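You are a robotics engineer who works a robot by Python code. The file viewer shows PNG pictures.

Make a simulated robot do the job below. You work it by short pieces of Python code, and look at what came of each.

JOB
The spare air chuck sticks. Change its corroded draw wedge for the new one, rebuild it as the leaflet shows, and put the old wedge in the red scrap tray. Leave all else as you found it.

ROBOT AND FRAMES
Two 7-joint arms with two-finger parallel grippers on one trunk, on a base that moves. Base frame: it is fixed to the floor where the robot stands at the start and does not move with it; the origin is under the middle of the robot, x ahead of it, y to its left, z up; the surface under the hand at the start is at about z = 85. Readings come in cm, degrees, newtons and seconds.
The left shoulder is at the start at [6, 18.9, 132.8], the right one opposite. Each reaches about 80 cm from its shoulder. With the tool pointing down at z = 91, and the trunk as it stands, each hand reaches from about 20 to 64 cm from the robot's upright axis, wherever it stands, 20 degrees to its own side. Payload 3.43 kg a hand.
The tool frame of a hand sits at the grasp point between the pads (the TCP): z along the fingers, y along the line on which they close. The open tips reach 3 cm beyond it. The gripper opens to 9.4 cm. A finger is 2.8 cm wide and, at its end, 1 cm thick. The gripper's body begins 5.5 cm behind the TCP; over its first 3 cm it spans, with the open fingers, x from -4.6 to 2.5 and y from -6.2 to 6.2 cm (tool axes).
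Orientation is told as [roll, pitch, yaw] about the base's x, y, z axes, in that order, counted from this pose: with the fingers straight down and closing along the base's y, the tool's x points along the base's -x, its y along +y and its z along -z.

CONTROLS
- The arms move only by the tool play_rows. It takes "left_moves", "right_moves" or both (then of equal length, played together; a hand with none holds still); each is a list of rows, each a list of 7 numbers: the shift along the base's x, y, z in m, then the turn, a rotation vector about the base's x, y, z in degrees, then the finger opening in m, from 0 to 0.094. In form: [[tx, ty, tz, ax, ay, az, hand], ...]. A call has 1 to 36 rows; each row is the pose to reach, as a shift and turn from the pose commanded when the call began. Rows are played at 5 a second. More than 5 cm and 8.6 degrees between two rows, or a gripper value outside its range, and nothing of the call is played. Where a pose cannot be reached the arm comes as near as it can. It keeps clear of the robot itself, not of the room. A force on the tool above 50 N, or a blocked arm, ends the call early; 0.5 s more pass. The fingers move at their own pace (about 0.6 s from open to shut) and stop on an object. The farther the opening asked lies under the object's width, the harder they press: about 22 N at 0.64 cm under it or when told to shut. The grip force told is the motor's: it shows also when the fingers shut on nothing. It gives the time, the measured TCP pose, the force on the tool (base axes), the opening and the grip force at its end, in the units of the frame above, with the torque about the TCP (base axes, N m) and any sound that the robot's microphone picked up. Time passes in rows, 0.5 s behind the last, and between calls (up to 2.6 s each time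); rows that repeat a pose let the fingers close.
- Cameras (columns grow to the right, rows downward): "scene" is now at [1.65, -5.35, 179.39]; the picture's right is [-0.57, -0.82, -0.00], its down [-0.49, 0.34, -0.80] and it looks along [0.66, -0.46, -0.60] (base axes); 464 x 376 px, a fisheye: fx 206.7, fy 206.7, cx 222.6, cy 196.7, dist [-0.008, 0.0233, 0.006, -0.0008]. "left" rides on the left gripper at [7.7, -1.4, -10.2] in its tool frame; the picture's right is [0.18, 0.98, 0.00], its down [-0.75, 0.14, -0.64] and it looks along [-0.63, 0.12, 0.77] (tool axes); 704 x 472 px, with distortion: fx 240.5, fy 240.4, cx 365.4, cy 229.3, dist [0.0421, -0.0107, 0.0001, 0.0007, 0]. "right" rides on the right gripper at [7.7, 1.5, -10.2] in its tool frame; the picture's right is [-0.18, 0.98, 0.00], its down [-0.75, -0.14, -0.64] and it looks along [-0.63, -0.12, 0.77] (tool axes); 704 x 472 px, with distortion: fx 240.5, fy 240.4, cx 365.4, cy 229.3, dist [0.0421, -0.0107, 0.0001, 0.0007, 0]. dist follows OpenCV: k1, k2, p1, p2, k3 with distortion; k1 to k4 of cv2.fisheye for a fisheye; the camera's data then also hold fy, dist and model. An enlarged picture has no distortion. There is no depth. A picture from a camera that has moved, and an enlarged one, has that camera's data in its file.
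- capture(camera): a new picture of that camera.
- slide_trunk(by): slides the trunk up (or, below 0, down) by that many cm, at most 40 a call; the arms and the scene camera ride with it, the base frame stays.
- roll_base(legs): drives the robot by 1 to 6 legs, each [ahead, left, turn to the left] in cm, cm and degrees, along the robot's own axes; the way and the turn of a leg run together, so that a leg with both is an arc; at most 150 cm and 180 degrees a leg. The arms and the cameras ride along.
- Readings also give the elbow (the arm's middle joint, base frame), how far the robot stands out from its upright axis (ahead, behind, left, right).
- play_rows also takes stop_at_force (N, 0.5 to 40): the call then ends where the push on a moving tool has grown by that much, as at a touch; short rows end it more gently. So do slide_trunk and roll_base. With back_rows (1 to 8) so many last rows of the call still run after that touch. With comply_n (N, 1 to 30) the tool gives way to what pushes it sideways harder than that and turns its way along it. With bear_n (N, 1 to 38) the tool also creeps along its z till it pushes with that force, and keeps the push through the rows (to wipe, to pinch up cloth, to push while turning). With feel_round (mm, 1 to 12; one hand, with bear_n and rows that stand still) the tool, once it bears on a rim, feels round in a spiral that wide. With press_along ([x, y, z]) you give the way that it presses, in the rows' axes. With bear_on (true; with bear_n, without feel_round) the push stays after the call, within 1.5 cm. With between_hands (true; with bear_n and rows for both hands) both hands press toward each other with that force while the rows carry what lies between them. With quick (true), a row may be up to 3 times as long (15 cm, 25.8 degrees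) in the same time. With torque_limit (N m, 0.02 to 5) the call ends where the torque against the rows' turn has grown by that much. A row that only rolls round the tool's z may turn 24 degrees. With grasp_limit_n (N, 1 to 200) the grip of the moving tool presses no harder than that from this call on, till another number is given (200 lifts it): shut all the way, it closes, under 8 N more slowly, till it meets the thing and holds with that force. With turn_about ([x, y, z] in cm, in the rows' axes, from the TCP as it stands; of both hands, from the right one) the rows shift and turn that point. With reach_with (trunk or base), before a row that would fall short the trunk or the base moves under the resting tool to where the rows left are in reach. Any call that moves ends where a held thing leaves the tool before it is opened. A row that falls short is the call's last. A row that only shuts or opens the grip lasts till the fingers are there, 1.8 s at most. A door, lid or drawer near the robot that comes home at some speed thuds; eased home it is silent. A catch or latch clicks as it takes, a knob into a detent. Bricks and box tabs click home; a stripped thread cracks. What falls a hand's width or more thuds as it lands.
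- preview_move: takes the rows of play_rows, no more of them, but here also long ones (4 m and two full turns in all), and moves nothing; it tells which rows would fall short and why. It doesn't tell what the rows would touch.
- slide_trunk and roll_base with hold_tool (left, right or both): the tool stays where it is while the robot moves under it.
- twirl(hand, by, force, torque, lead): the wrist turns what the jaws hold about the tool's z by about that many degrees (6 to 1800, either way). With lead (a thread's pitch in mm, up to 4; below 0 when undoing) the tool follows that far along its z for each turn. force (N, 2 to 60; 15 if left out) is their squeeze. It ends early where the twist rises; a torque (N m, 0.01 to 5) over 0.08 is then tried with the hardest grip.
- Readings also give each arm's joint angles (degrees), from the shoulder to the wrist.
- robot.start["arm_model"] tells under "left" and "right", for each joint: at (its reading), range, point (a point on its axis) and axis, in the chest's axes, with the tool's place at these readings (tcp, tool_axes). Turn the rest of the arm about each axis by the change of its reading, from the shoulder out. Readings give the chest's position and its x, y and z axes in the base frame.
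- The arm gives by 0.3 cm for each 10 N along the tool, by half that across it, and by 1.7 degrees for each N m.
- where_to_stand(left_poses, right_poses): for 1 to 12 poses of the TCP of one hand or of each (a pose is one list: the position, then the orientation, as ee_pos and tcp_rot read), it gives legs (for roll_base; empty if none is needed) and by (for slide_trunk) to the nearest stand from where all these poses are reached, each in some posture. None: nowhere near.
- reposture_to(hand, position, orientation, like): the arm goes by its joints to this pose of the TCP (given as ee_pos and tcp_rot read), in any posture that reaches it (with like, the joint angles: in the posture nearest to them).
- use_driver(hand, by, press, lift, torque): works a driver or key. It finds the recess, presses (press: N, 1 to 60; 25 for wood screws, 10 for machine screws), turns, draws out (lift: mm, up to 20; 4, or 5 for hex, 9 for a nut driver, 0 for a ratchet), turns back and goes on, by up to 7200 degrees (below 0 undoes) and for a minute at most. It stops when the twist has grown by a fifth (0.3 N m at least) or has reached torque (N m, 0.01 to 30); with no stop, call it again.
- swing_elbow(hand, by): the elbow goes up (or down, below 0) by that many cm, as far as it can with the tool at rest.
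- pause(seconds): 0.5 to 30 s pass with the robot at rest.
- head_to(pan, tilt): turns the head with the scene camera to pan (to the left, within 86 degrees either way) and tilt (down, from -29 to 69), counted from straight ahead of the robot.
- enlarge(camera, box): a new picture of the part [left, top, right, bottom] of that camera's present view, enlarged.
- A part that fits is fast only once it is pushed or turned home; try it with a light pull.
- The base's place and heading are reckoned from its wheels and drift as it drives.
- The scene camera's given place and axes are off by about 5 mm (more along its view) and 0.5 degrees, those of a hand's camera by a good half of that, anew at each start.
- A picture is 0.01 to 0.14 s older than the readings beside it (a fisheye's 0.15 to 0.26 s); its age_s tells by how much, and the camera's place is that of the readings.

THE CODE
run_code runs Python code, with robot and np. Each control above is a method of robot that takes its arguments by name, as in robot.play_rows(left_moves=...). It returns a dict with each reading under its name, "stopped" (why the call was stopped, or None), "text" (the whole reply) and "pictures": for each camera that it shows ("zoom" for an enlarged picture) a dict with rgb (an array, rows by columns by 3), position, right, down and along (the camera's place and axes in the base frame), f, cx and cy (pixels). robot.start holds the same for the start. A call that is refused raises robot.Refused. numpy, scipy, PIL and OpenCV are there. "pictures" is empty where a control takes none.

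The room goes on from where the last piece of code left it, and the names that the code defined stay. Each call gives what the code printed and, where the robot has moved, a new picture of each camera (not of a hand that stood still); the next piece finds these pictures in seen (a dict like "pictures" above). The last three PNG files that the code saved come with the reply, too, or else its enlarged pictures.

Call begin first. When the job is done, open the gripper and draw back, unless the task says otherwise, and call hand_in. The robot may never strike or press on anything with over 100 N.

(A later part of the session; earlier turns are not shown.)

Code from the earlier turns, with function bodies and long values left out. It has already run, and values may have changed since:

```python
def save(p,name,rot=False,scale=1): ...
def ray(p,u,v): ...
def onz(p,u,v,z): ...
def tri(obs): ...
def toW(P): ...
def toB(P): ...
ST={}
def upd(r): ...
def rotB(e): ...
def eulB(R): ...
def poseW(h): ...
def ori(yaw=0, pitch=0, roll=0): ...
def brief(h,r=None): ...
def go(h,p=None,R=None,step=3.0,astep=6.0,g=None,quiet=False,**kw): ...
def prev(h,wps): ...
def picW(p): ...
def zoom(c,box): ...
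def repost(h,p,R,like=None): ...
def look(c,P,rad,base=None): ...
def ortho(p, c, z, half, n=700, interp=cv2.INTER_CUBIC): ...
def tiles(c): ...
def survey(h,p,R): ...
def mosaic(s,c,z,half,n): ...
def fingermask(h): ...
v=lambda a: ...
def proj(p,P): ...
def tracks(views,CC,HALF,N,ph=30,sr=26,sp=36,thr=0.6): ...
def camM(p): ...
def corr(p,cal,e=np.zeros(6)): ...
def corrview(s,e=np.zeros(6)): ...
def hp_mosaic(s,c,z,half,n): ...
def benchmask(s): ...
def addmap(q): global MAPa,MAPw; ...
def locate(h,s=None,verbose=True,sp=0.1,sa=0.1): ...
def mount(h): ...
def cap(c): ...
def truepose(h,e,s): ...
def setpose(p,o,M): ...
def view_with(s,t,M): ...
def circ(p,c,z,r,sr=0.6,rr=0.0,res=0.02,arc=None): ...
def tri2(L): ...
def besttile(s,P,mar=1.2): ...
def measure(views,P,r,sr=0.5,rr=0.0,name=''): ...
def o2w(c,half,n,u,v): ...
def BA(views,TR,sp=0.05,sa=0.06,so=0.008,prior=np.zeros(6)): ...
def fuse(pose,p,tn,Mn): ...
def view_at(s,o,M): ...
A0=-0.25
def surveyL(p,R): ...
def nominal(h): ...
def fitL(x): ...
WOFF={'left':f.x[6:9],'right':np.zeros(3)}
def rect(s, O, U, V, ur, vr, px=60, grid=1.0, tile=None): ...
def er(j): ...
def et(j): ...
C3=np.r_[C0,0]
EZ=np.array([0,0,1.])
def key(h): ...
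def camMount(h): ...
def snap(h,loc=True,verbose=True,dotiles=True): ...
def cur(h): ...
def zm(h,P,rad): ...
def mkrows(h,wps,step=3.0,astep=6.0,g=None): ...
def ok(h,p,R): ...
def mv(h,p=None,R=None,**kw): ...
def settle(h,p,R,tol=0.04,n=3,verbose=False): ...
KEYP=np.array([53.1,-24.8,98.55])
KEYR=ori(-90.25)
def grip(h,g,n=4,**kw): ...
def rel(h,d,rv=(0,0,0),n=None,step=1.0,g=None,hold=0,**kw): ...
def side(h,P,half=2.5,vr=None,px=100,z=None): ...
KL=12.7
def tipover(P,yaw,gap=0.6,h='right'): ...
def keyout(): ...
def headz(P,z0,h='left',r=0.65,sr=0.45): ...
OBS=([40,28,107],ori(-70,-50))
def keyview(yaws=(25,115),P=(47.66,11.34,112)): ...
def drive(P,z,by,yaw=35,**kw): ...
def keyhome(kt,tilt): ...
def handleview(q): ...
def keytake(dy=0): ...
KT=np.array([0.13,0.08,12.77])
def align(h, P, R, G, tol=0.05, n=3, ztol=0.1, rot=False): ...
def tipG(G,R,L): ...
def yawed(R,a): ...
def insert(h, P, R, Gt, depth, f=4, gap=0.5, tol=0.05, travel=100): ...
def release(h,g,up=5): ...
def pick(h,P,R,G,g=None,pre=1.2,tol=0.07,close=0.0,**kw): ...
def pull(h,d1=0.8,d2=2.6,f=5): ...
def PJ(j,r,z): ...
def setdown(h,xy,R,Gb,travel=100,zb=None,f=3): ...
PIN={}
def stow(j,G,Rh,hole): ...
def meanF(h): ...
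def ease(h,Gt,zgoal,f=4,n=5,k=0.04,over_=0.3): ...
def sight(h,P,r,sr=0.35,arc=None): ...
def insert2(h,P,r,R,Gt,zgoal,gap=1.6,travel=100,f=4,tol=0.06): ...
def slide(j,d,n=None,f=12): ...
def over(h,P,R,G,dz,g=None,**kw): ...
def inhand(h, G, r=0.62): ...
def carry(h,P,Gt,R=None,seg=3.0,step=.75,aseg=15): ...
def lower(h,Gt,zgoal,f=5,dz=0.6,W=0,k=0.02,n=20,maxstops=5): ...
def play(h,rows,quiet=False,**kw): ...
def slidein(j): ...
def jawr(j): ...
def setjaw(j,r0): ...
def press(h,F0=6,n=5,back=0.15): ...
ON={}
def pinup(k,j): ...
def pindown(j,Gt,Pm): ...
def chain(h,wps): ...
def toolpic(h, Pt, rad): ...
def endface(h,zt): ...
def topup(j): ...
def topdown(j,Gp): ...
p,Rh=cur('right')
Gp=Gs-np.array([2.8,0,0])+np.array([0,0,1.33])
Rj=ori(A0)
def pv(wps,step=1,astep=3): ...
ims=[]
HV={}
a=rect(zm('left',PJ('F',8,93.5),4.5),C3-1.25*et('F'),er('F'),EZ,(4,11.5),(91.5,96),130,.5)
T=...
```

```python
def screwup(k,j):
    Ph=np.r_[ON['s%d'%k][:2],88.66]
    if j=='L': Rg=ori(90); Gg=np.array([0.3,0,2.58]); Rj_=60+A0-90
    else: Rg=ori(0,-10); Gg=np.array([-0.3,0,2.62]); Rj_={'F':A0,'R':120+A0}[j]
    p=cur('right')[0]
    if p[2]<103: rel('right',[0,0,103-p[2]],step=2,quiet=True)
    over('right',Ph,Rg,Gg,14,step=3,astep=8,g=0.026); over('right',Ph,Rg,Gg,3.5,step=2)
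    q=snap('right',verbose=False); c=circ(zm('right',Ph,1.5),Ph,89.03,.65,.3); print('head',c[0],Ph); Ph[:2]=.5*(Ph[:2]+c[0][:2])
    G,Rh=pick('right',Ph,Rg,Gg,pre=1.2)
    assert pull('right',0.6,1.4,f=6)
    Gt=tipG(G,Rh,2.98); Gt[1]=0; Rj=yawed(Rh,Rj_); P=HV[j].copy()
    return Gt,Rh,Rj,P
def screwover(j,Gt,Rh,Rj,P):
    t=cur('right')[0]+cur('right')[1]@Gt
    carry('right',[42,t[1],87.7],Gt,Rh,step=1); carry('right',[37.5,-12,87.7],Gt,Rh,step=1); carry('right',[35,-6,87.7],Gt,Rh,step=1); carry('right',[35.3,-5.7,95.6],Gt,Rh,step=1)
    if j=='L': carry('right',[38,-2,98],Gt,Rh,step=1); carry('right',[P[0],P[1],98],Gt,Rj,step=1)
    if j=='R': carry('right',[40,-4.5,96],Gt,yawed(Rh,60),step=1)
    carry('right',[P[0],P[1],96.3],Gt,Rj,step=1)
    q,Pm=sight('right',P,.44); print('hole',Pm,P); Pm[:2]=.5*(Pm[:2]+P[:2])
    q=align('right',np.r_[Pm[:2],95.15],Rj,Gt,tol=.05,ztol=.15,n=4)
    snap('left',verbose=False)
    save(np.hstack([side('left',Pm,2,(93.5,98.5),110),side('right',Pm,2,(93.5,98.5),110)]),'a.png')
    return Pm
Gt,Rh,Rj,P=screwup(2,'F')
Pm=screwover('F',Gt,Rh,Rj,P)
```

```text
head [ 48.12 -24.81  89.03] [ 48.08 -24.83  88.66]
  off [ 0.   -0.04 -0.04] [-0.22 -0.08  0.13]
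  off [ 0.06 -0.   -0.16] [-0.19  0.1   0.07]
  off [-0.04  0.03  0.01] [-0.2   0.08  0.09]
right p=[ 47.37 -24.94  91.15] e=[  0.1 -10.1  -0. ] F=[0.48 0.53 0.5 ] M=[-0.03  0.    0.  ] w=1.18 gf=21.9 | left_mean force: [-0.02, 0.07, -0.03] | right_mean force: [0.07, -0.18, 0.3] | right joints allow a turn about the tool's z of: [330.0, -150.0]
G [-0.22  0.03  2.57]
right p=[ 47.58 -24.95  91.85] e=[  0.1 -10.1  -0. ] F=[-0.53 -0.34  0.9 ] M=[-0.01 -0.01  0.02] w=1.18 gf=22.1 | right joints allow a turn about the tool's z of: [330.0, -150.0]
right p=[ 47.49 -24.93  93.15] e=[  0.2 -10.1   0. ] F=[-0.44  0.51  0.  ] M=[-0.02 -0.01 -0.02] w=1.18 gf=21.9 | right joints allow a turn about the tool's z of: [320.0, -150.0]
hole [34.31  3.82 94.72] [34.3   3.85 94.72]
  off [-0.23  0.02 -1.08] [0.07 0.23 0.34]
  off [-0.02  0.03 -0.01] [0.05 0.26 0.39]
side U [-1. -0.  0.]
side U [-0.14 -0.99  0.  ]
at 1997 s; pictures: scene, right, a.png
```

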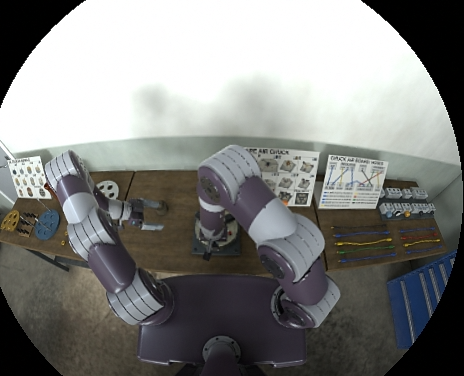

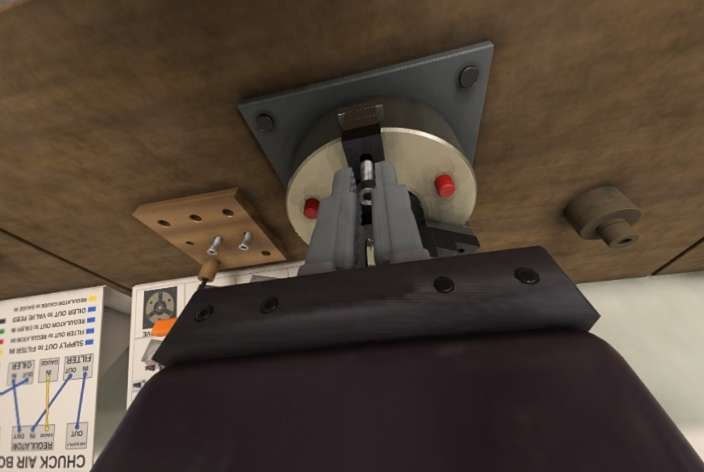

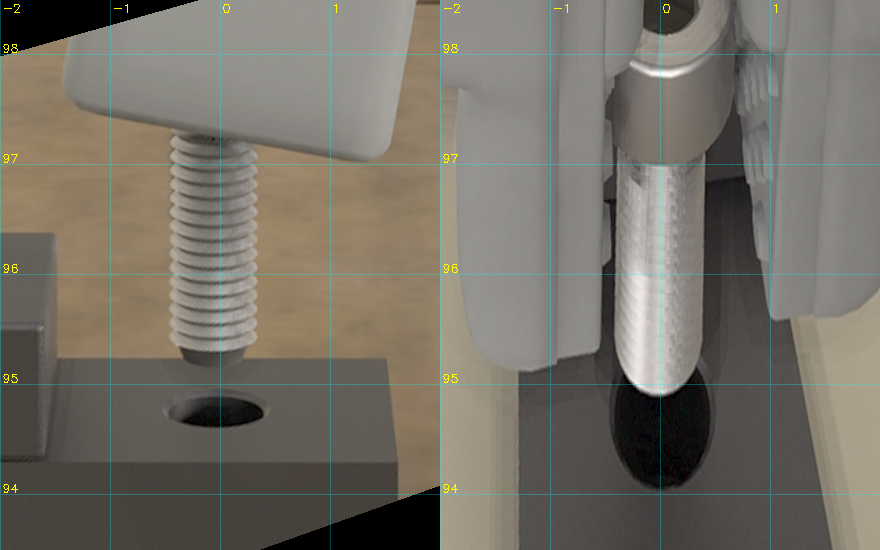

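```python
def screwdown(j,Gt,Pm):
    z=lower('right',Gt,92.72,f=4,W=0.15,dz=.45,k=.03)
    if z>93.05: raise RuntimeError('screw high')
    release('right',0.026,3)
    q=snap('right',verbose=False); snap('left',verbose=False)
    c=circ(zm('right',np.r_[Pm[:2],96.1],1.5),Pm,96.13,.65,.35); print('head seen',c[0])
    return np.hstack([side('left',Pm,2,(93.5,98.5),110),side('right',Pm,2,(93.5,98.5),110)])
a=screwdown('F',Gt,Pm); save(a,'b.png')
Gt,Rh,Rj,P=screwup(1,'R')
Pm=screwover('R',Gt,Rh,Rj,P)
```

```text
z 94.73 [34.19  3.83] F [-0.06  0.13 -0.36] 
  z 94.29 [34.36  3.86] F [-0.04  0.38  0.14] 
  z 93.90 [34.16  3.64] F [ 0.07 -0.1  -0.52] 
  z 93.39 [34.26  3.81] F [ 0.25 -0.4   0.22] 
  z 92.98 [34.31  3.8 ] F [-0.19 -0.12  0.1 ] 
  z 92.68 [34.32  3.79] F [-0.85 -0.85 -1.2 ] stop
head seen [34.31  3.82 96.13]
side U [-1. -0.  0.]
side U [-0.14 -0.99  0.  ]
NOT OK [ 47.42 -20.43 105.19] right hand would fall short: row 4 (row 4: joint 5 at its end (1 is at the shoulder); short by 4.8 cm and 1.0 degrees; another posture of the arm reaches the last pose; with reach_with the robot looks for a place from which the rows are in reach)
Traceback (most recent call last):
  File "code117", line 10, in <module>
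    Gt,Rh,Rj,P=screwup(1,'R')
               ~~~~~~~^^^^^^^
  File "code116", line 8, in screwup
    over('right',Ph,Rg,Gg,14,step=3,astep=8,g=0.026); over('right',Ph,Rg,Gg,3.5,step=2)
    ~~~~^^^^^^^^^^^^^^^^^^^^^^^^^^^^^^^^^^^^^^^^^^^^
  File "code79", line 5, in over
    return mv(h,np.array(P)-R@np.array(G)+[0,0,dz],R,g=g,quiet=True,**kw)
  File "code28", line 37, in mv
    if not ok(h,p,R): raise RuntimeError('unreachable')
                      ^^^^^^^^^^^^^^^^^^^^^^^^^^^^^^^^^
RuntimeError: unreachable
at 2010 s; pictures: scene, right, b.png
```

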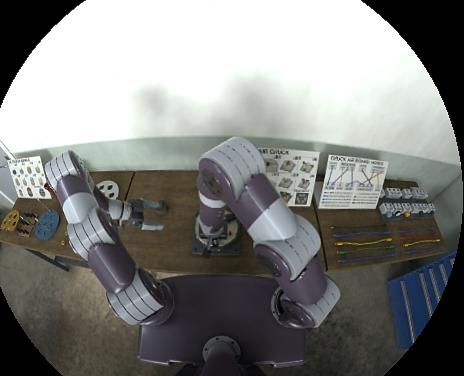

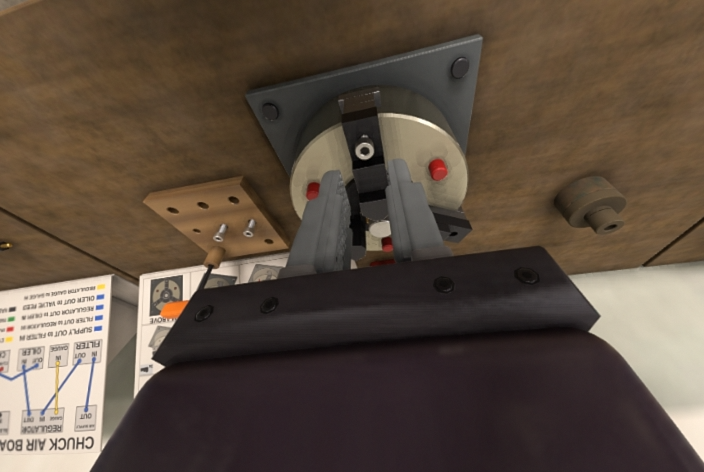

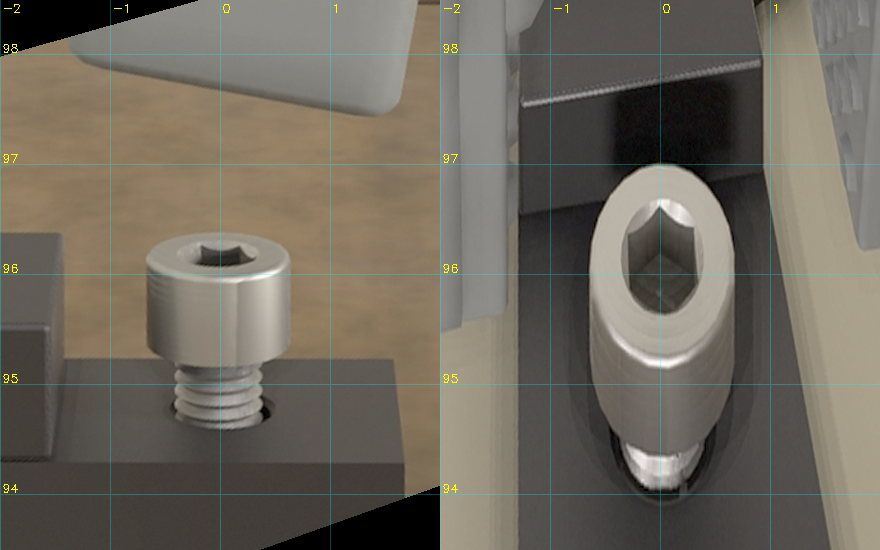

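```python
print(ST['right_joint angles'],ST['chest position'])
rel('right',[0,0,5],step=2,quiet=True); print(ST['right_joint angles'])
def normal(h,p=None):
    J=ST[h+'_joint angles']
    if abs(J[4])>40:
        pp,R=cur(h); yaw=eulB(R)[2]; print('reposture',J)
        repost(h,pp-WOFF[h] if p is None else p,ori(yaw),like=[J[0],25,20,110,0,25,np.clip((-J[0]-yaw) if h=='right' else (yaw-J[0]),-160,160)])
mv('right',[42,-4,110],ori(0),quiet=True,astep=3,step=2); print(ST['right_joint angles'])
normal('right')
```

```text
[-43.2, 46.8, 1.7, 123.9, 91.1, -7.0, -47.6] [7.99, -39.02, 130.78]
[-43.1, 44.7, -11.8, 132.7, 134.1, -9.8, -90.9]
NOT OK [42, -4, 110] right hand would fall short: row 1, 2 (row 1: joint 5 at its end (1 is at the shoulder); short by 1.3 cm and 1.0 degrees; another posture of the arm reaches the last pose; with reach_with the robot looks for a place from which the rows are in reach)
Traceback (most recent call last):
  File "code118", line 9, in <module>
    mv('right',[42,-4,110],ori(0),quiet=True,astep=3,step=2); print(ST['right_joint angles'])
    ~~^^^^^^^^^^^^^^^^^^^^^^^^^^^^^^^^^^^^^^^^^^^^^^^^^^^^^^
  File "code28", line 37, in mv
    if not ok(h,p,R): raise RuntimeError('unreachable')
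                      ^^^^^^^^^^^^^^^^^^^^^^^^^^^^^^^^^
RuntimeError: unreachable
at 2011 s; pictures: scene, right
```

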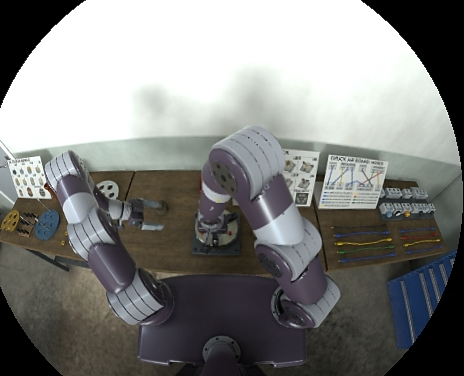

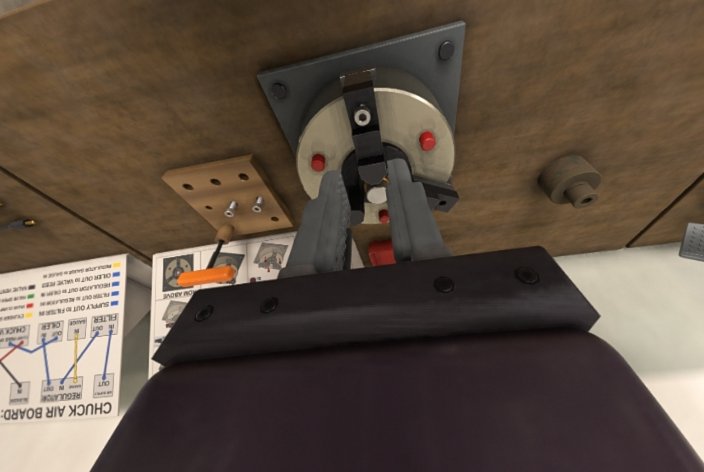

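```python
repost('right',[38,-6,113],ori(0),like=[-22,25,15,115,0,25,22])
r=upd(robot.slide_trunk(by=3)); print(ST['chest position'])
mv('left',*OBS,quiet=True)
Gt,Rh,Rj,P=screwup(1,'R'); print(ST['right_joint angles'])
Pm=screwover('R',Gt,Rh,Rj,P); print(ST['right_joint angles'])
```

```text
right p=[ 38.07  -6.   113.04] e=[-0.1  0.3  0.1] F=[-1.14  0.44 -0.7 ] M=[0.01 0.   0.02] w=2.56 gf=0.0
[-21.6, 36.5, -12.7, 129.4, -0.1, 27.0, 21.7]
[8.09, -39.13, 133.1]
Traceback (most recent call last):
  File "code119", line 5, in <module>
    Gt,Rh,Rj,P=screwup(1,'R'); print(ST['right_joint angles'])
               ~~~~~~~^^^^^^^
  File "code116", line 9, in screwup
    q=snap('right',verbose=False); c=circ(zm('right',Ph,1.5),Ph,89.03,.65,.3); print('head',c[0],Ph); Ph[:2]=.5*(Ph[:2]+c[0][:2])
                                                                                            ~^^^
TypeError: 'NoneType' object is not subscriptable
at 2020 s; pictures: scene, right, 5295_zoom.png, 5296_zoom.png, 5297_zoom.png
```

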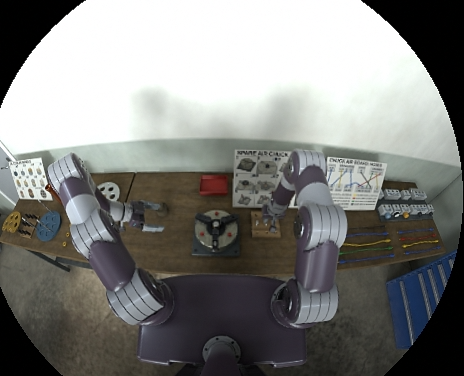

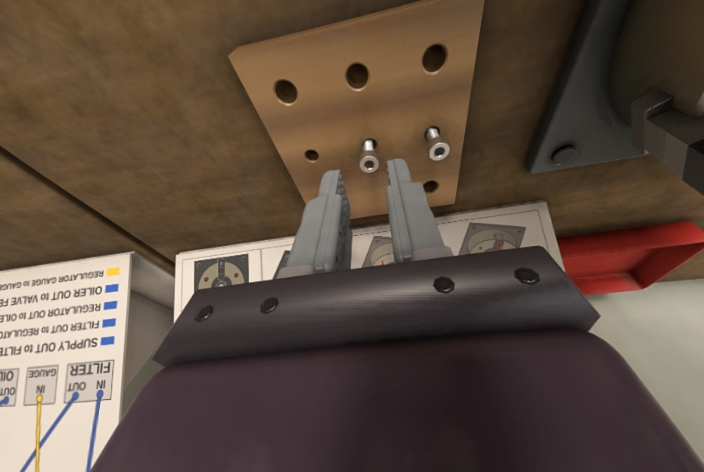

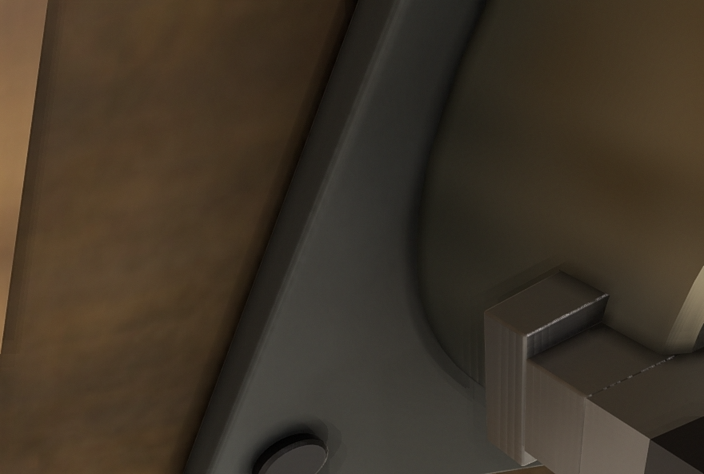

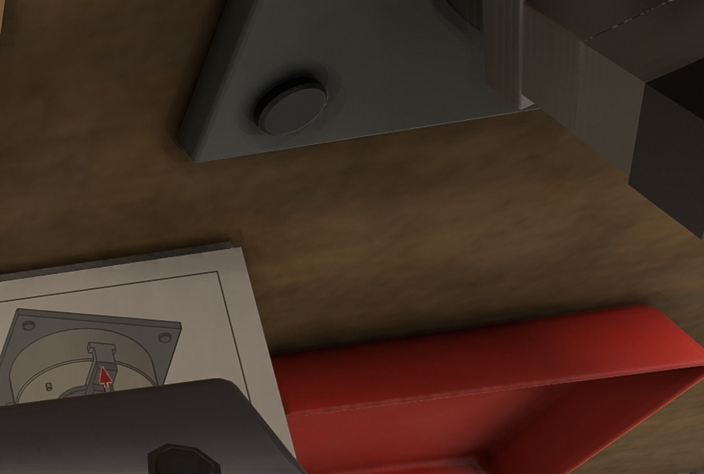

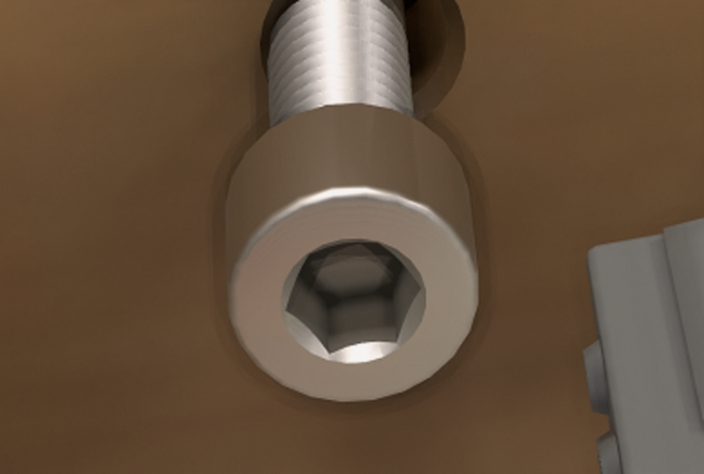

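```python
_zm=zm
def zm(h,P,rad): return _zm(h,P,max(rad,2.2))
def screwup(k,j,skip=False):
    Ph=np.r_[ON['s%d'%k][:2],88.66]
    if j=='L': Rg=ori(90); Gg=np.array([0.3,0,2.58]); Rj_=60+A0-90
    else: Rg=ori(0,-10); Gg=np.array([-0.3,0,2.62]); Rj_={'F':A0,'R':120+A0}[j]
    if not skip:
        p=cur('right')[0]
        if p[2]<103: rel('right',[0,0,103-p[2]],step=2,quiet=True)
        over('right',Ph,Rg,Gg,14,step=3,astep=8,g=0.026); over('right',Ph,Rg,Gg,3.5,step=2)
    q=snap('right',verbose=False); c=circ(zm('right',Ph,1.5),Ph,89.03,.65,.3); print('head',c[0],Ph); Ph[:2]=.5*(Ph[:2]+c[0][:2])
    G,Rh=pick('right',Ph,Rg,Gg,pre=1.2)
    assert pull('right',0.6,1.4,f=6)
    Gt=tipG(G,Rh,2.98); Gt[1]=0; Rj=yawed(Rh,Rj_); P=HV[j].copy()
    return Gt,Rh,Rj,P
Gt,Rh,Rj,P=screwup(1,'R',True); print(ST['right_joint angles'])
Pm=screwover('R',Gt,Rh,Rj,P); print(ST['right_joint angles'])
```

```text
head [ 48.18 -20.42  89.03] [ 48.17 -20.43  88.66]
  off [ 0.06 -0.05  0.05] [-0.11 -0.17  0.1 ]
  off [-0.06 -0.03  0.05] [-0.24 -0.1   0.06]
right p=[ 47.55 -20.45  91.12] e=[ 0.1 -9.8 -0.2] F=[ 0.05 -0.61 -0.5 ] M=[ 0.02  0.03 -0.03] w=1.25 gf=21.8 | left_mean force: [0.06, -0.13, 0.19] | right_mean force: [-0.19, 0.25, 0.05] | right joints allow a turn about the tool's z of: [330.0, -160.0]
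G [-0.23 -0.04  2.6 ]
right p=[ 47.45 -20.41  91.7 ] e=[ 0.1 -9.8 -0.2] F=[-0.07  0.29 -0.7 ] M=[ 0.   -0.04  0.01] w=1.25 gf=21.7 | right joints allow a turn about the tool's z of: [330.0, -160.0]
right p=[ 47.45 -20.41  93.22] e=[ 0.1 -9.9 -0.2] F=[ 0.61  0.05 -0.3 ] M=[ 0.03  0.04 -0.05] w=1.25 gf=22.1 | right joints allow a turn about the tool's z of: [330.0, -160.0]
[2.8, 51.1, 38.1, 77.7, 11.8, 3.3, -14.2]
hole [47.59 -3.92 94.72] [47.57 -3.9  94.72]
  off [-0.11  0.07 -1.18] [ 0.12 -0.47  0.  ]
  off [-0.03 -0.06  0.07] [ 0.12 -0.42 -0.07]
  off [-0.01 -0.06  0.06] [ 0.12 -0.42 -0.06]
  off [ 0.1   0.05 -0.03] [ 0.13 -0.43 -0.05]
side U [-0.96 -0.29  0.  ]
side U [ 0.92  0.38 -0.  ]
[-14.3, 37.8, 57.3, 46.1, 13.9, 42.7, -115.7]
at 2052 s; pictures: scene, right, a.png
```

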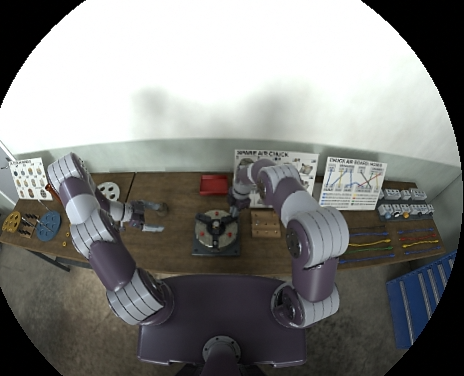

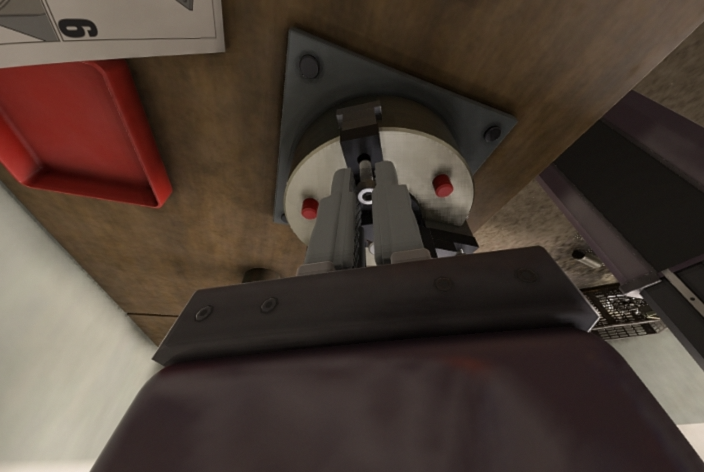

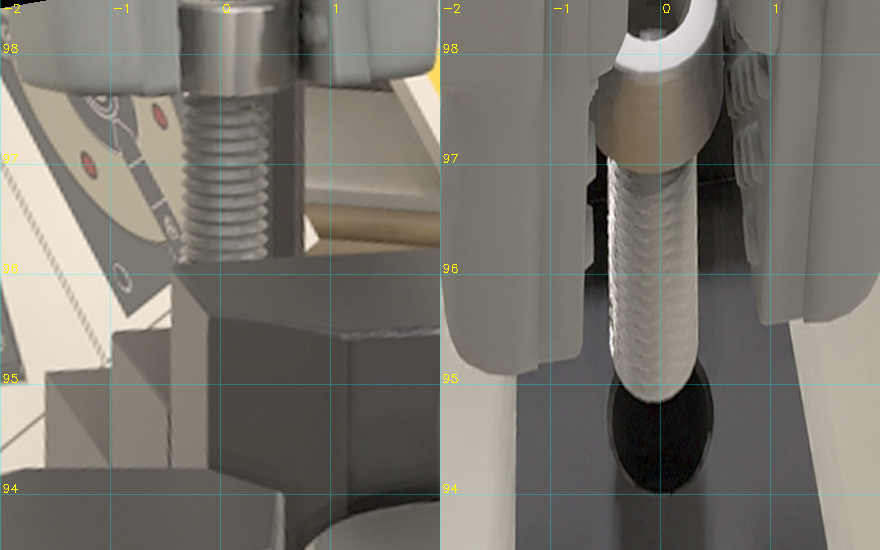

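```python
rel('right',[0.05,0.02,0],quiet=True)
a=screwdown('R',Gt,Pm); save(a,'b.png')
Gt,Rh,Rj,P=screwup(0,'L'); print(ST['right_joint angles'])
Pm=screwover('L',Gt,Rh,Rj,P); print(ST['right_joint angles'])
```

```text
z 94.89 [47.42 -3.96] F [-0.17 -0.03 -0.6 ] 
  z 94.33 [47.38 -3.86] F [ 0.08 -0.03 -0.33] 
  z 93.74 [47.31 -3.92] F [ 0.25 -0.28  0.12] 
  z 93.43 [47.45 -4.03] F [-0.08  0.14 -0.26] 
  z 92.98 [47.45 -3.92] F [ 0.2   0.28 -0.21] 
  z 92.77 [47.5  -3.93] F [ 0.99  0.12 -0.67] stop
head seen [47.57 -3.92 96.13]
side U [-0.96 -0.29  0.  ]
side U [ 0.92  0.38 -0.  ]
head [ 48.18 -15.73  89.03] [ 48.17 -15.75  88.66]
  off [-0.18  0.07  0.06] [ 0.04 -0.24 -0.  ]
  off [-0.06 -0.04 -0.01] [ 0.06 -0.13  0.01]
  off [-0.01  0.01  0.02] [ 0.01 -0.23 -0.02]
right p=[ 48.15 -15.49  91.24] e=[ 0.2  0.1 89.9] F=[ 0.   0.  -0.1] M=[-0.02 -0.01  0.01] w=1.2 gf=22.2 | left_mean force: [0.23, -0.14, 0.1] | right_mean force: [0.39, -0.01, 0.4] | right joints allow a turn about the tool's z of: [250.0, -80.0]
G [0.27 0.04 2.52]
right p=[ 48.11 -15.4   91.8 ] e=[ 0.2  0.1 89.9] F=[ 0.22  0.78 -1.4 ] M=[-0.01 -0.03  0.01] w=1.2 gf=21.8 | right joints allow a turn about the tool's z of: [250.0, -80.0]
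right p=[ 48.12 -15.33  93.13] e=[ 0.2  0.1 89.9] F=[1.02 0.05 0.2 ] M=[0.03 0.02 0.  ] w=1.2 gf=21.8 | right joints allow a turn about the tool's z of: [250.0, -80.0]
[-4.5, 46.7, 57.8, 46.7, -0.1, 29.0, -85.3]
hole [47.67 11.37 94.72] [47.65 11.36 94.72]
  off [ 0.08  0.05 -1.08] [ 0.38 -0.38 -0.07]
  off [ 0.   -0.12 -0.1 ] [ 0.43 -0.31 -0.07]
  off [-0.04  0.01  0.05] [ 0.44 -0.36 -0.09]
side U [-0.9  -0.43  0.  ]
side U [ 0.77 -0.64  0.  ]
[-35.9, 59.8, 33.3, 39.7, -0.1, 47.5, -23.6]
at 2096 s; pictures: scene, right, b.png, a.png
```

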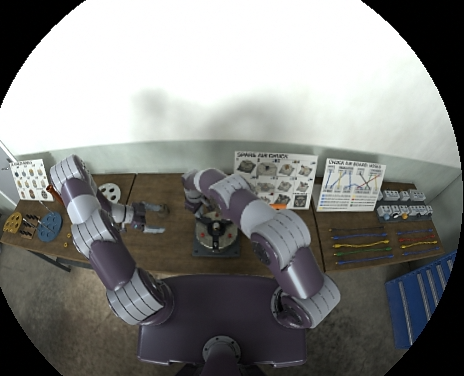

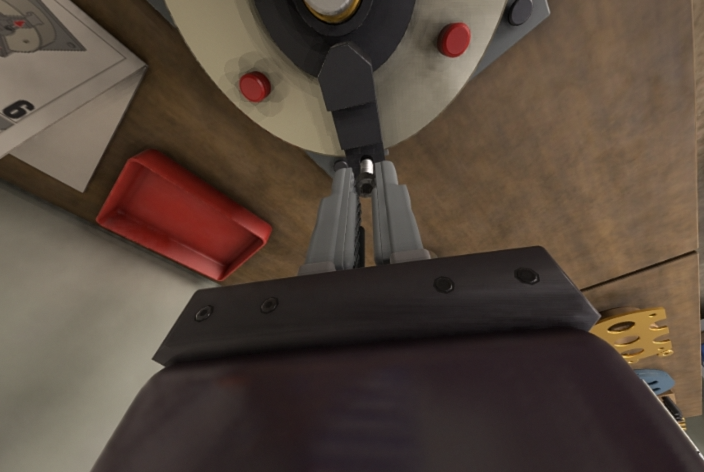

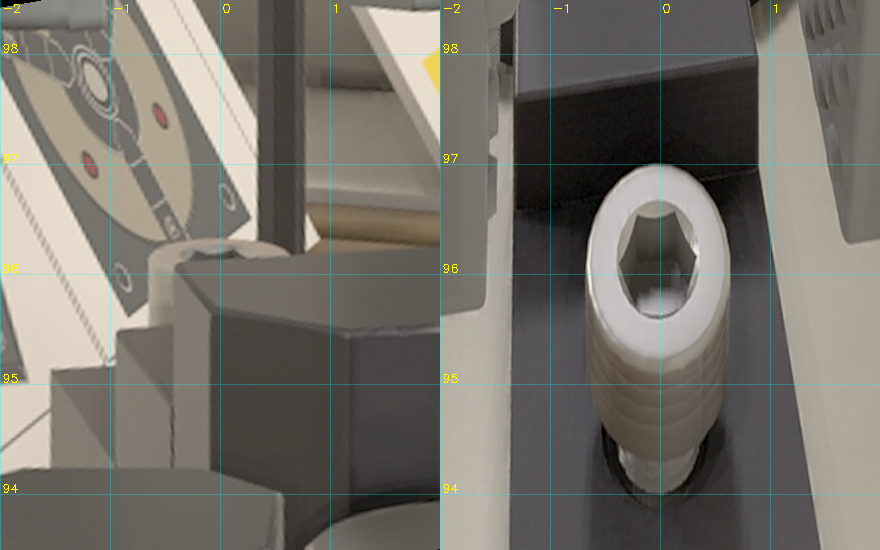

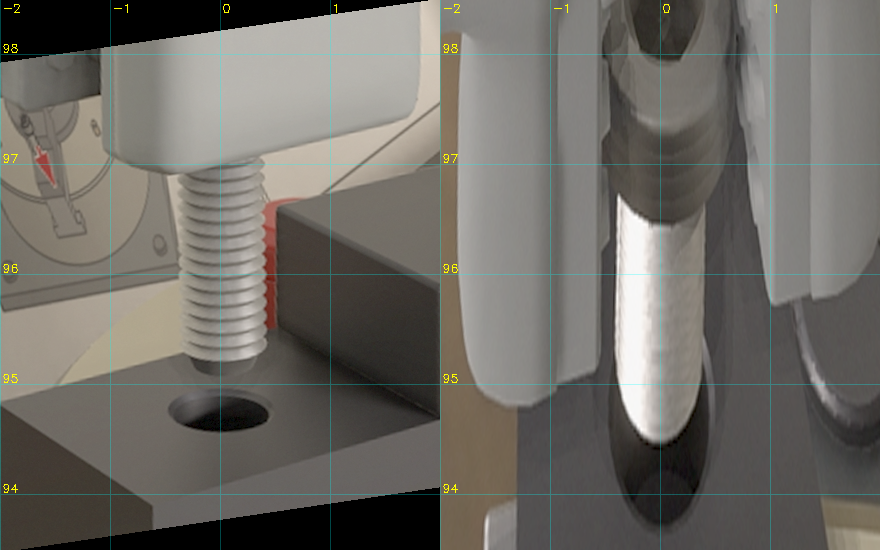

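```python
import inspect
print(Gt,Pm,HV,KT)
print(cur('right'))
```

```text
[0.27 0.   5.5 ] [47.66 11.37 94.72] {'F': array([34.3 ,  3.85, 94.72]), 'L': array([47.65, 11.36, 94.72]), 'R': array([47.57, -3.9 , 94.72])} [ 0.13  0.08 12.77]
(array([ 47.89,  11.63, 100.6 ]), array([[-0.5 , -0.86, -0.01],
       [-0.86,  0.5 , -0.01],
       [ 0.01,  0.01, -1.  ]]))
at 2096 s; pictures: none, as the robot has not moved
```

```python
a=screwdown('L',Gt,Pm)
import PIL.Image as I
I.fromarray(a).save('/tmp/sd.png')
```

```text
z 94.78 [47.74 11.42] F [-0.05 -0.15 -0.38] 
  z 94.20 [47.62 11.3 ] F [ 0.34  0.14 -0.39] 
  z 93.72 [47.55 11.26] F [-0.11 -0.1  -0.32] 
  z 93.37 [47.66 11.25] F [-0.13 -0.    0.08] 
  z 92.78 [47.42 11.35] F [ 2.01 -0.48 -1.7 ] 
  z 92.78 [47.44 11.35] F [-1.67  0.59  0.75] stop
head seen [47.72 11.38 96.13]
side U [-0.9  -0.43  0.  ]
side U [ 0.78 -0.63  0.  ]
at 2109 s; pictures: scene, right, sd.png
```

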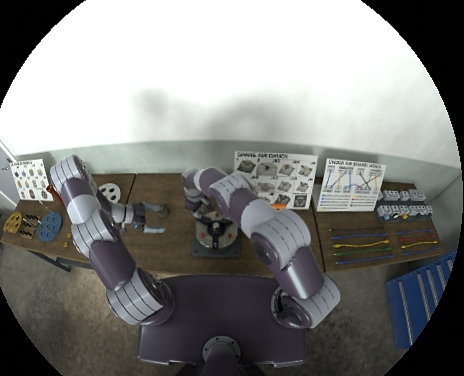

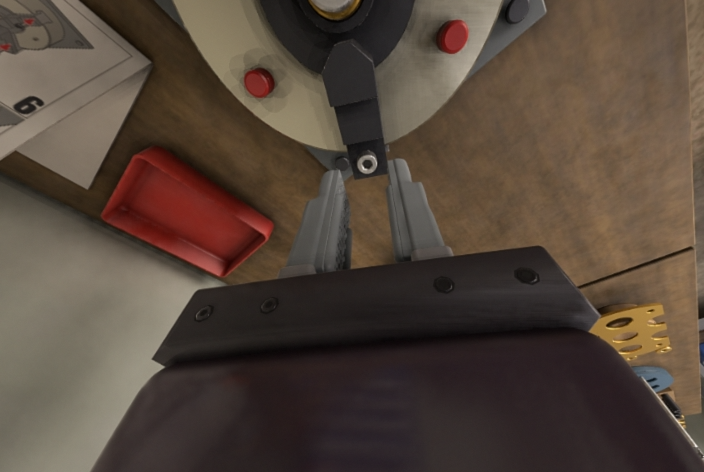

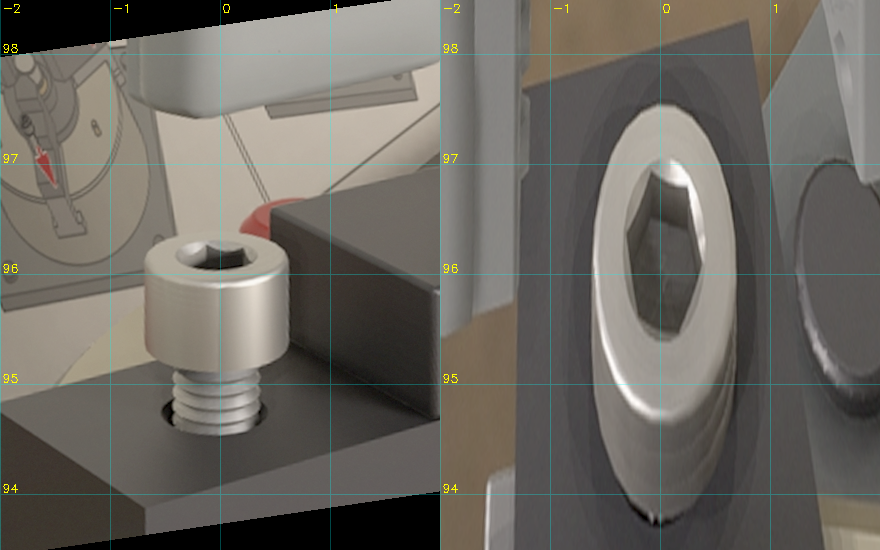

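```python
p,R=cur('right')
mv('right',[p[0],p[1],110],None,quiet=True)
mv('right',[47,-3,113],ori(0),astep=8,quiet=True,g=0.04)
print(ST.get('right_joints', None) if isinstance(ST,dict) else '', list(ST.keys()))
mv('right',KEYP+[0,0,12],KEYR,astep=8,g=0.04,quiet=True)
mv('right',KEYP+[0,0,5],KEYR,g=0.04)
q=snap('right')
I.fromarray(handleview(q)).save('/tmp/h.png')
```

```text
None ['stopped', 'clock', 'left_ee_pos', 'left_tcp_rot', 'left_force', 'left_mean force', 'left_moment', 'left_grip_width', 'left_grip_force', 'left_joint angles', 'left_elbow', 'right_ee_pos', 'right_tcp_rot', 'right_force', 'right_mean force', 'right_moment', 'right_grip_width', 'right_grip_force', 'right_joint angles', 'right_elbow', 'trunk travel left (down, up)', 'robot x, y, heading', 'stands out', 'chest position', 'chest axes', 'head pan, tilt', "left joints allow a turn about the tool's z of", "right joints allow a turn about the tool's z of", 'right hand out of reach, approached as far as the arm can', 'turned', 'stopped in row 2 (right hand)', 'stopped in row 8 (right hand)', 'stopped in row 7 (right hand)', 'stopped in row 6 (right hand)', 'stopped in row 5 (right hand)', 'heard', 'stopped in row 9 (right hand)', 'stopped in row 4 (right hand)', 'stopped in row 3 (right hand)', 'stopped in row 15 (left hand)', 'stopped in row 9 (left hand)', 'stopped in row 3 (left hand)', 'stopped in row 2 (left hand)']
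right p=[ 53.16 -24.69 103.46] e=[  0.    0.2 -90.2] F=[-0.15  0.58 -0.2 ] M=[-0.01 -0.04  0.  ] w=3.98 gf=0.0 | right joints allow a turn about the tool's z of: [90.0, -250.0]
locate n 95 e [-0.06  0.04 -0.06 -0.05  0.09  0.03] sd [0.01 0.02 0.01 0.03 0.02 0.02] res 0.010
right true [ 53.11 -24.58 103.42] [ -0.14   0.14 -90.11] read [ 53.16 -24.69 103.46]
at 2117 s; pictures: scene, right, h.png
```

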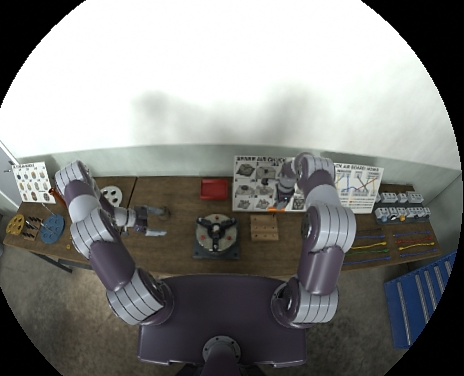

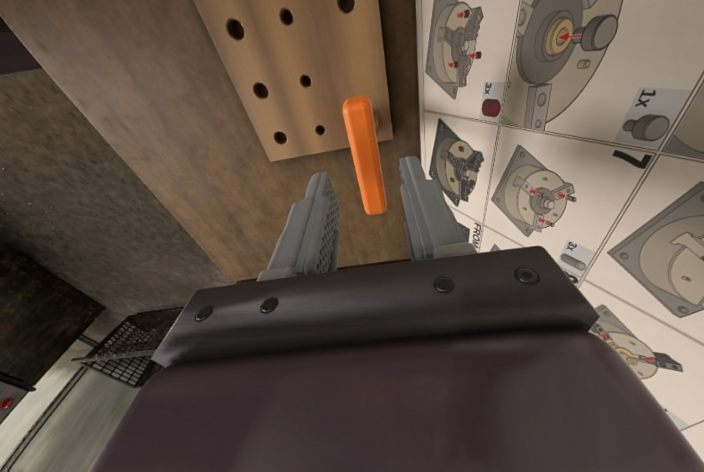

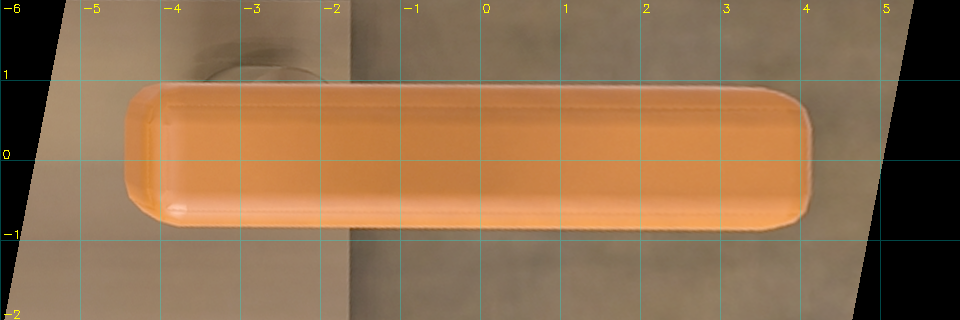

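```python
keytake(0)
print(ST['right_grip_width'],ST['right_grip_force'],ST['right_joint angles'])
mv('right',[47.66,11.34,114],ori(25),quiet=True,astep=8)
a=keyview(); I.fromarray(a).save('/tmp/kv.png')
```

```text
right p=[ 53.06 -24.82  98.8 ] e=[  0.2   0.1 -90.4] F=[-0.07  0.29  2.6 ] M=[-0.01 -0.    0.01] w=1.7 gf=22.1 | left_mean force: [0.02, 0.07, 0.17] | right_mean force: [-0.05, 0.33, 1.66] | right joints allow a turn about the tool's z of: [90.0, -250.0]
1.7 22.0 [-17.3, 30.7, 37.3, 70.3, 0.5, 41.8, 17.2]
U in tool [ 1.   -0.01  0.  ]
U in tool [0.01 1.   0.  ]
at 2132 s; pictures: scene, right, kv.png
```

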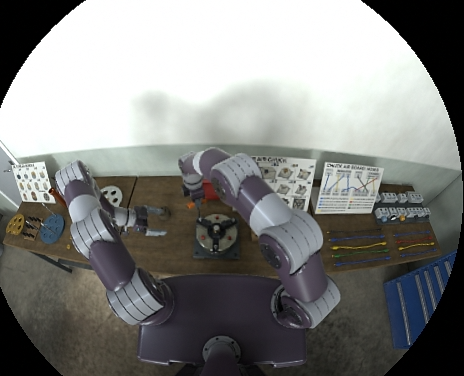

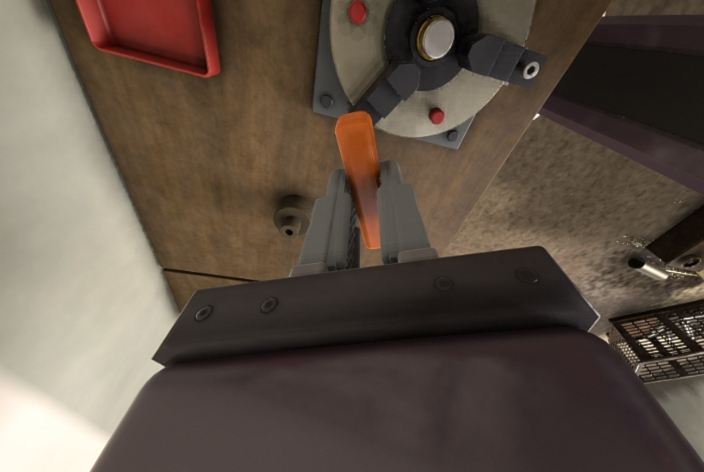

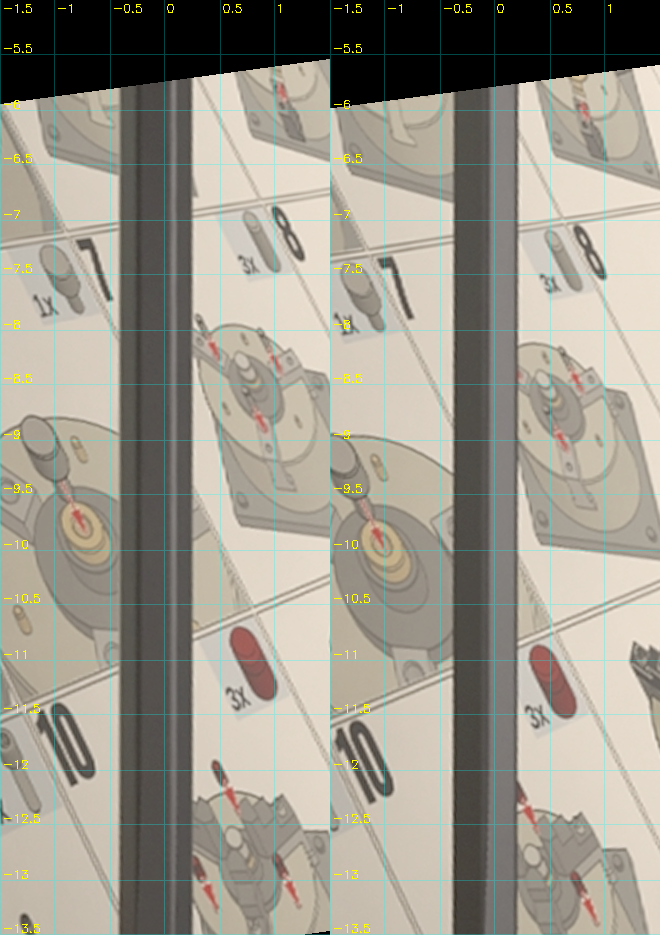

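```python
print(KL)
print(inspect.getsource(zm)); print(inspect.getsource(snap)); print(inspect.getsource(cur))
ql=snap('left')
q=snap('right'); p,R=q['tcp']; tip=p+R[:,2]*KL
z=zm('left',tip+[0,0,1],7); d=tip-z['position']; d[2]=0; d/=np.linalg.norm(d); U=np.cross(d,EZ); U-=R[:,2]*(U@R[:,2])
I.fromarray(rect(z,p,U,-R[:,2],(-3,3),(-18,-5),70,0.5)).save('/tmp/kv.png')
save(ql,'/tmp/l.png') if False else I.fromarray(ql['rgb']).save('/tmp/l.png')
```

```text
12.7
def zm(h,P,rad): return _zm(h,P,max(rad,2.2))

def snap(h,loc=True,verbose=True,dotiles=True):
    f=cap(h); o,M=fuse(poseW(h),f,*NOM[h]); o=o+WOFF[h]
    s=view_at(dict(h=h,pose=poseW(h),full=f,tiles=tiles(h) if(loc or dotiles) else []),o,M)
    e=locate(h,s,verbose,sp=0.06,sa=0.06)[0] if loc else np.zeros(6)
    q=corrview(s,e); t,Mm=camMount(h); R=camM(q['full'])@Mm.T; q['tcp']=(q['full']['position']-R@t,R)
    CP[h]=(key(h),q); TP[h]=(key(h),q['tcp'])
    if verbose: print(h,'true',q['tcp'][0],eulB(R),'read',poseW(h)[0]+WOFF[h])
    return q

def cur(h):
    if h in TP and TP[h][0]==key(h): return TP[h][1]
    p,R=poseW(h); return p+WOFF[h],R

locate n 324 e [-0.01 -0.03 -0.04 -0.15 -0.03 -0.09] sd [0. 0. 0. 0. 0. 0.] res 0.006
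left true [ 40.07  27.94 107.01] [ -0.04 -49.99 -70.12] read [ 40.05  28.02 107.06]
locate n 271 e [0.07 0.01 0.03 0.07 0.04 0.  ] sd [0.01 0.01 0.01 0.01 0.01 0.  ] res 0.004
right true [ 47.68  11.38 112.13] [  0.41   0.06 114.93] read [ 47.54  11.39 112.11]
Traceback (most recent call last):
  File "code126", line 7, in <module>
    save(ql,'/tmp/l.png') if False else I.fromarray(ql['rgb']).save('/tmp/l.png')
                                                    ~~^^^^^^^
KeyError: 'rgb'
at 2132 s; pictures: kv.png
```

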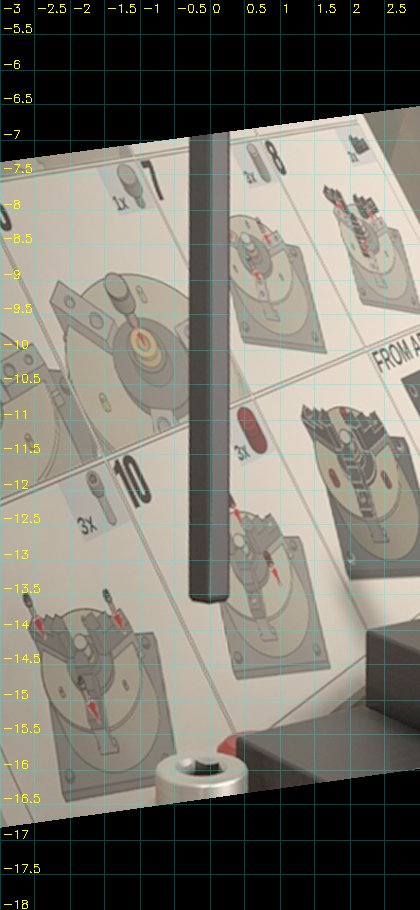

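```python
mv('left',[40,28,113],ori(-70,-62),quiet=True,astep=8)
ql=snap('left')
p,R=cur('right')
z=zm('left',p+[0,0,-1],7); d=p-z['position']; d[2]=0; d/=np.linalg.norm(d); U=np.cross(d,EZ); U-=R[:,2]*(U@R[:,2])
a1=rect(z,p,U,-R[:,2],(-5,5),(-6,4),60,1)
mv('right',[47.66,11.34,112],ori(25),astep=8,quiet=True); q=snap('right'); p,R=cur('right')
z=zm('left',p+[0,0,-1],7); d=p-z['position']; d[2]=0; d/=np.linalg.norm(d); U=np.cross(d,EZ); U-=R[:,2]*(U@R[:,2])
a2=rect(z,p,U,-R[:,2],(-5,5),(-6,4),60,1)
I.fromarray(np.hstack([a1,a2])).save('/tmp/kv.png')
```

```text
NOT OK [40, 28, 113] left hand would fall short: row 1 (row 1: joint 6, 7 at its end (1 is at the shoulder); short by 4.9 cm and 10.0 degrees; another posture of the arm reaches the last pose; with reach_with the robot looks for a place from which the rows are in reach)
Traceback (most recent call last):
  File "code127", line 1, in <module>
    mv('left',[40,28,113],ori(-70,-62),quiet=True,astep=8)
    ~~^^^^^^^^^^^^^^^^^^^^^^^^^^^^^^^^^^^^^^^^^^^^^^^^^^^^
  File "code28", line 37, in mv
    if not ok(h,p,R): raise RuntimeError('unreachable')
                      ^^^^^^^^^^^^^^^^^^^^^^^^^^^^^^^^^
RuntimeError: unreachable
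at 2132 s; pictures: scene
```

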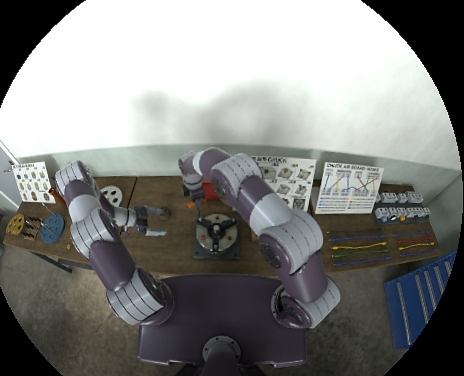

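```python
ql=snap('left',verbose=False)
p,R=cur('right')
def gripview():
    p,R=cur('right')
    z=zm('left',p+[0,0,-1],7); d=p-z['position']; d[2]=0; d/=np.linalg.norm(d); U=np.cross(d,EZ); U-=R[:,2]*(U@R[:,2])
    return rect(z,p,U,-R[:,2],(-5,5),(-6,4),60,1)
a1=gripview()
mv('right',[47.66,11.34,112],ori(25),astep=8,quiet=True); q=snap('right'); 
a2=gripview()
I.fromarray(np.hstack([a1,a2])).save('/tmp/kv.png')
```

```text
locate n 163 e [-0.01 -0.03  0.01  0.    0.05 -0.03] sd [0.01 0.01 0.01 0.01 0.02 0.01] res 0.004
right true [ 47.65  11.24 111.97] [-0.09 -0.27 24.91] read [ 47.61  11.38 111.92]
at 2135 s; pictures: scene, right, kv.png
```

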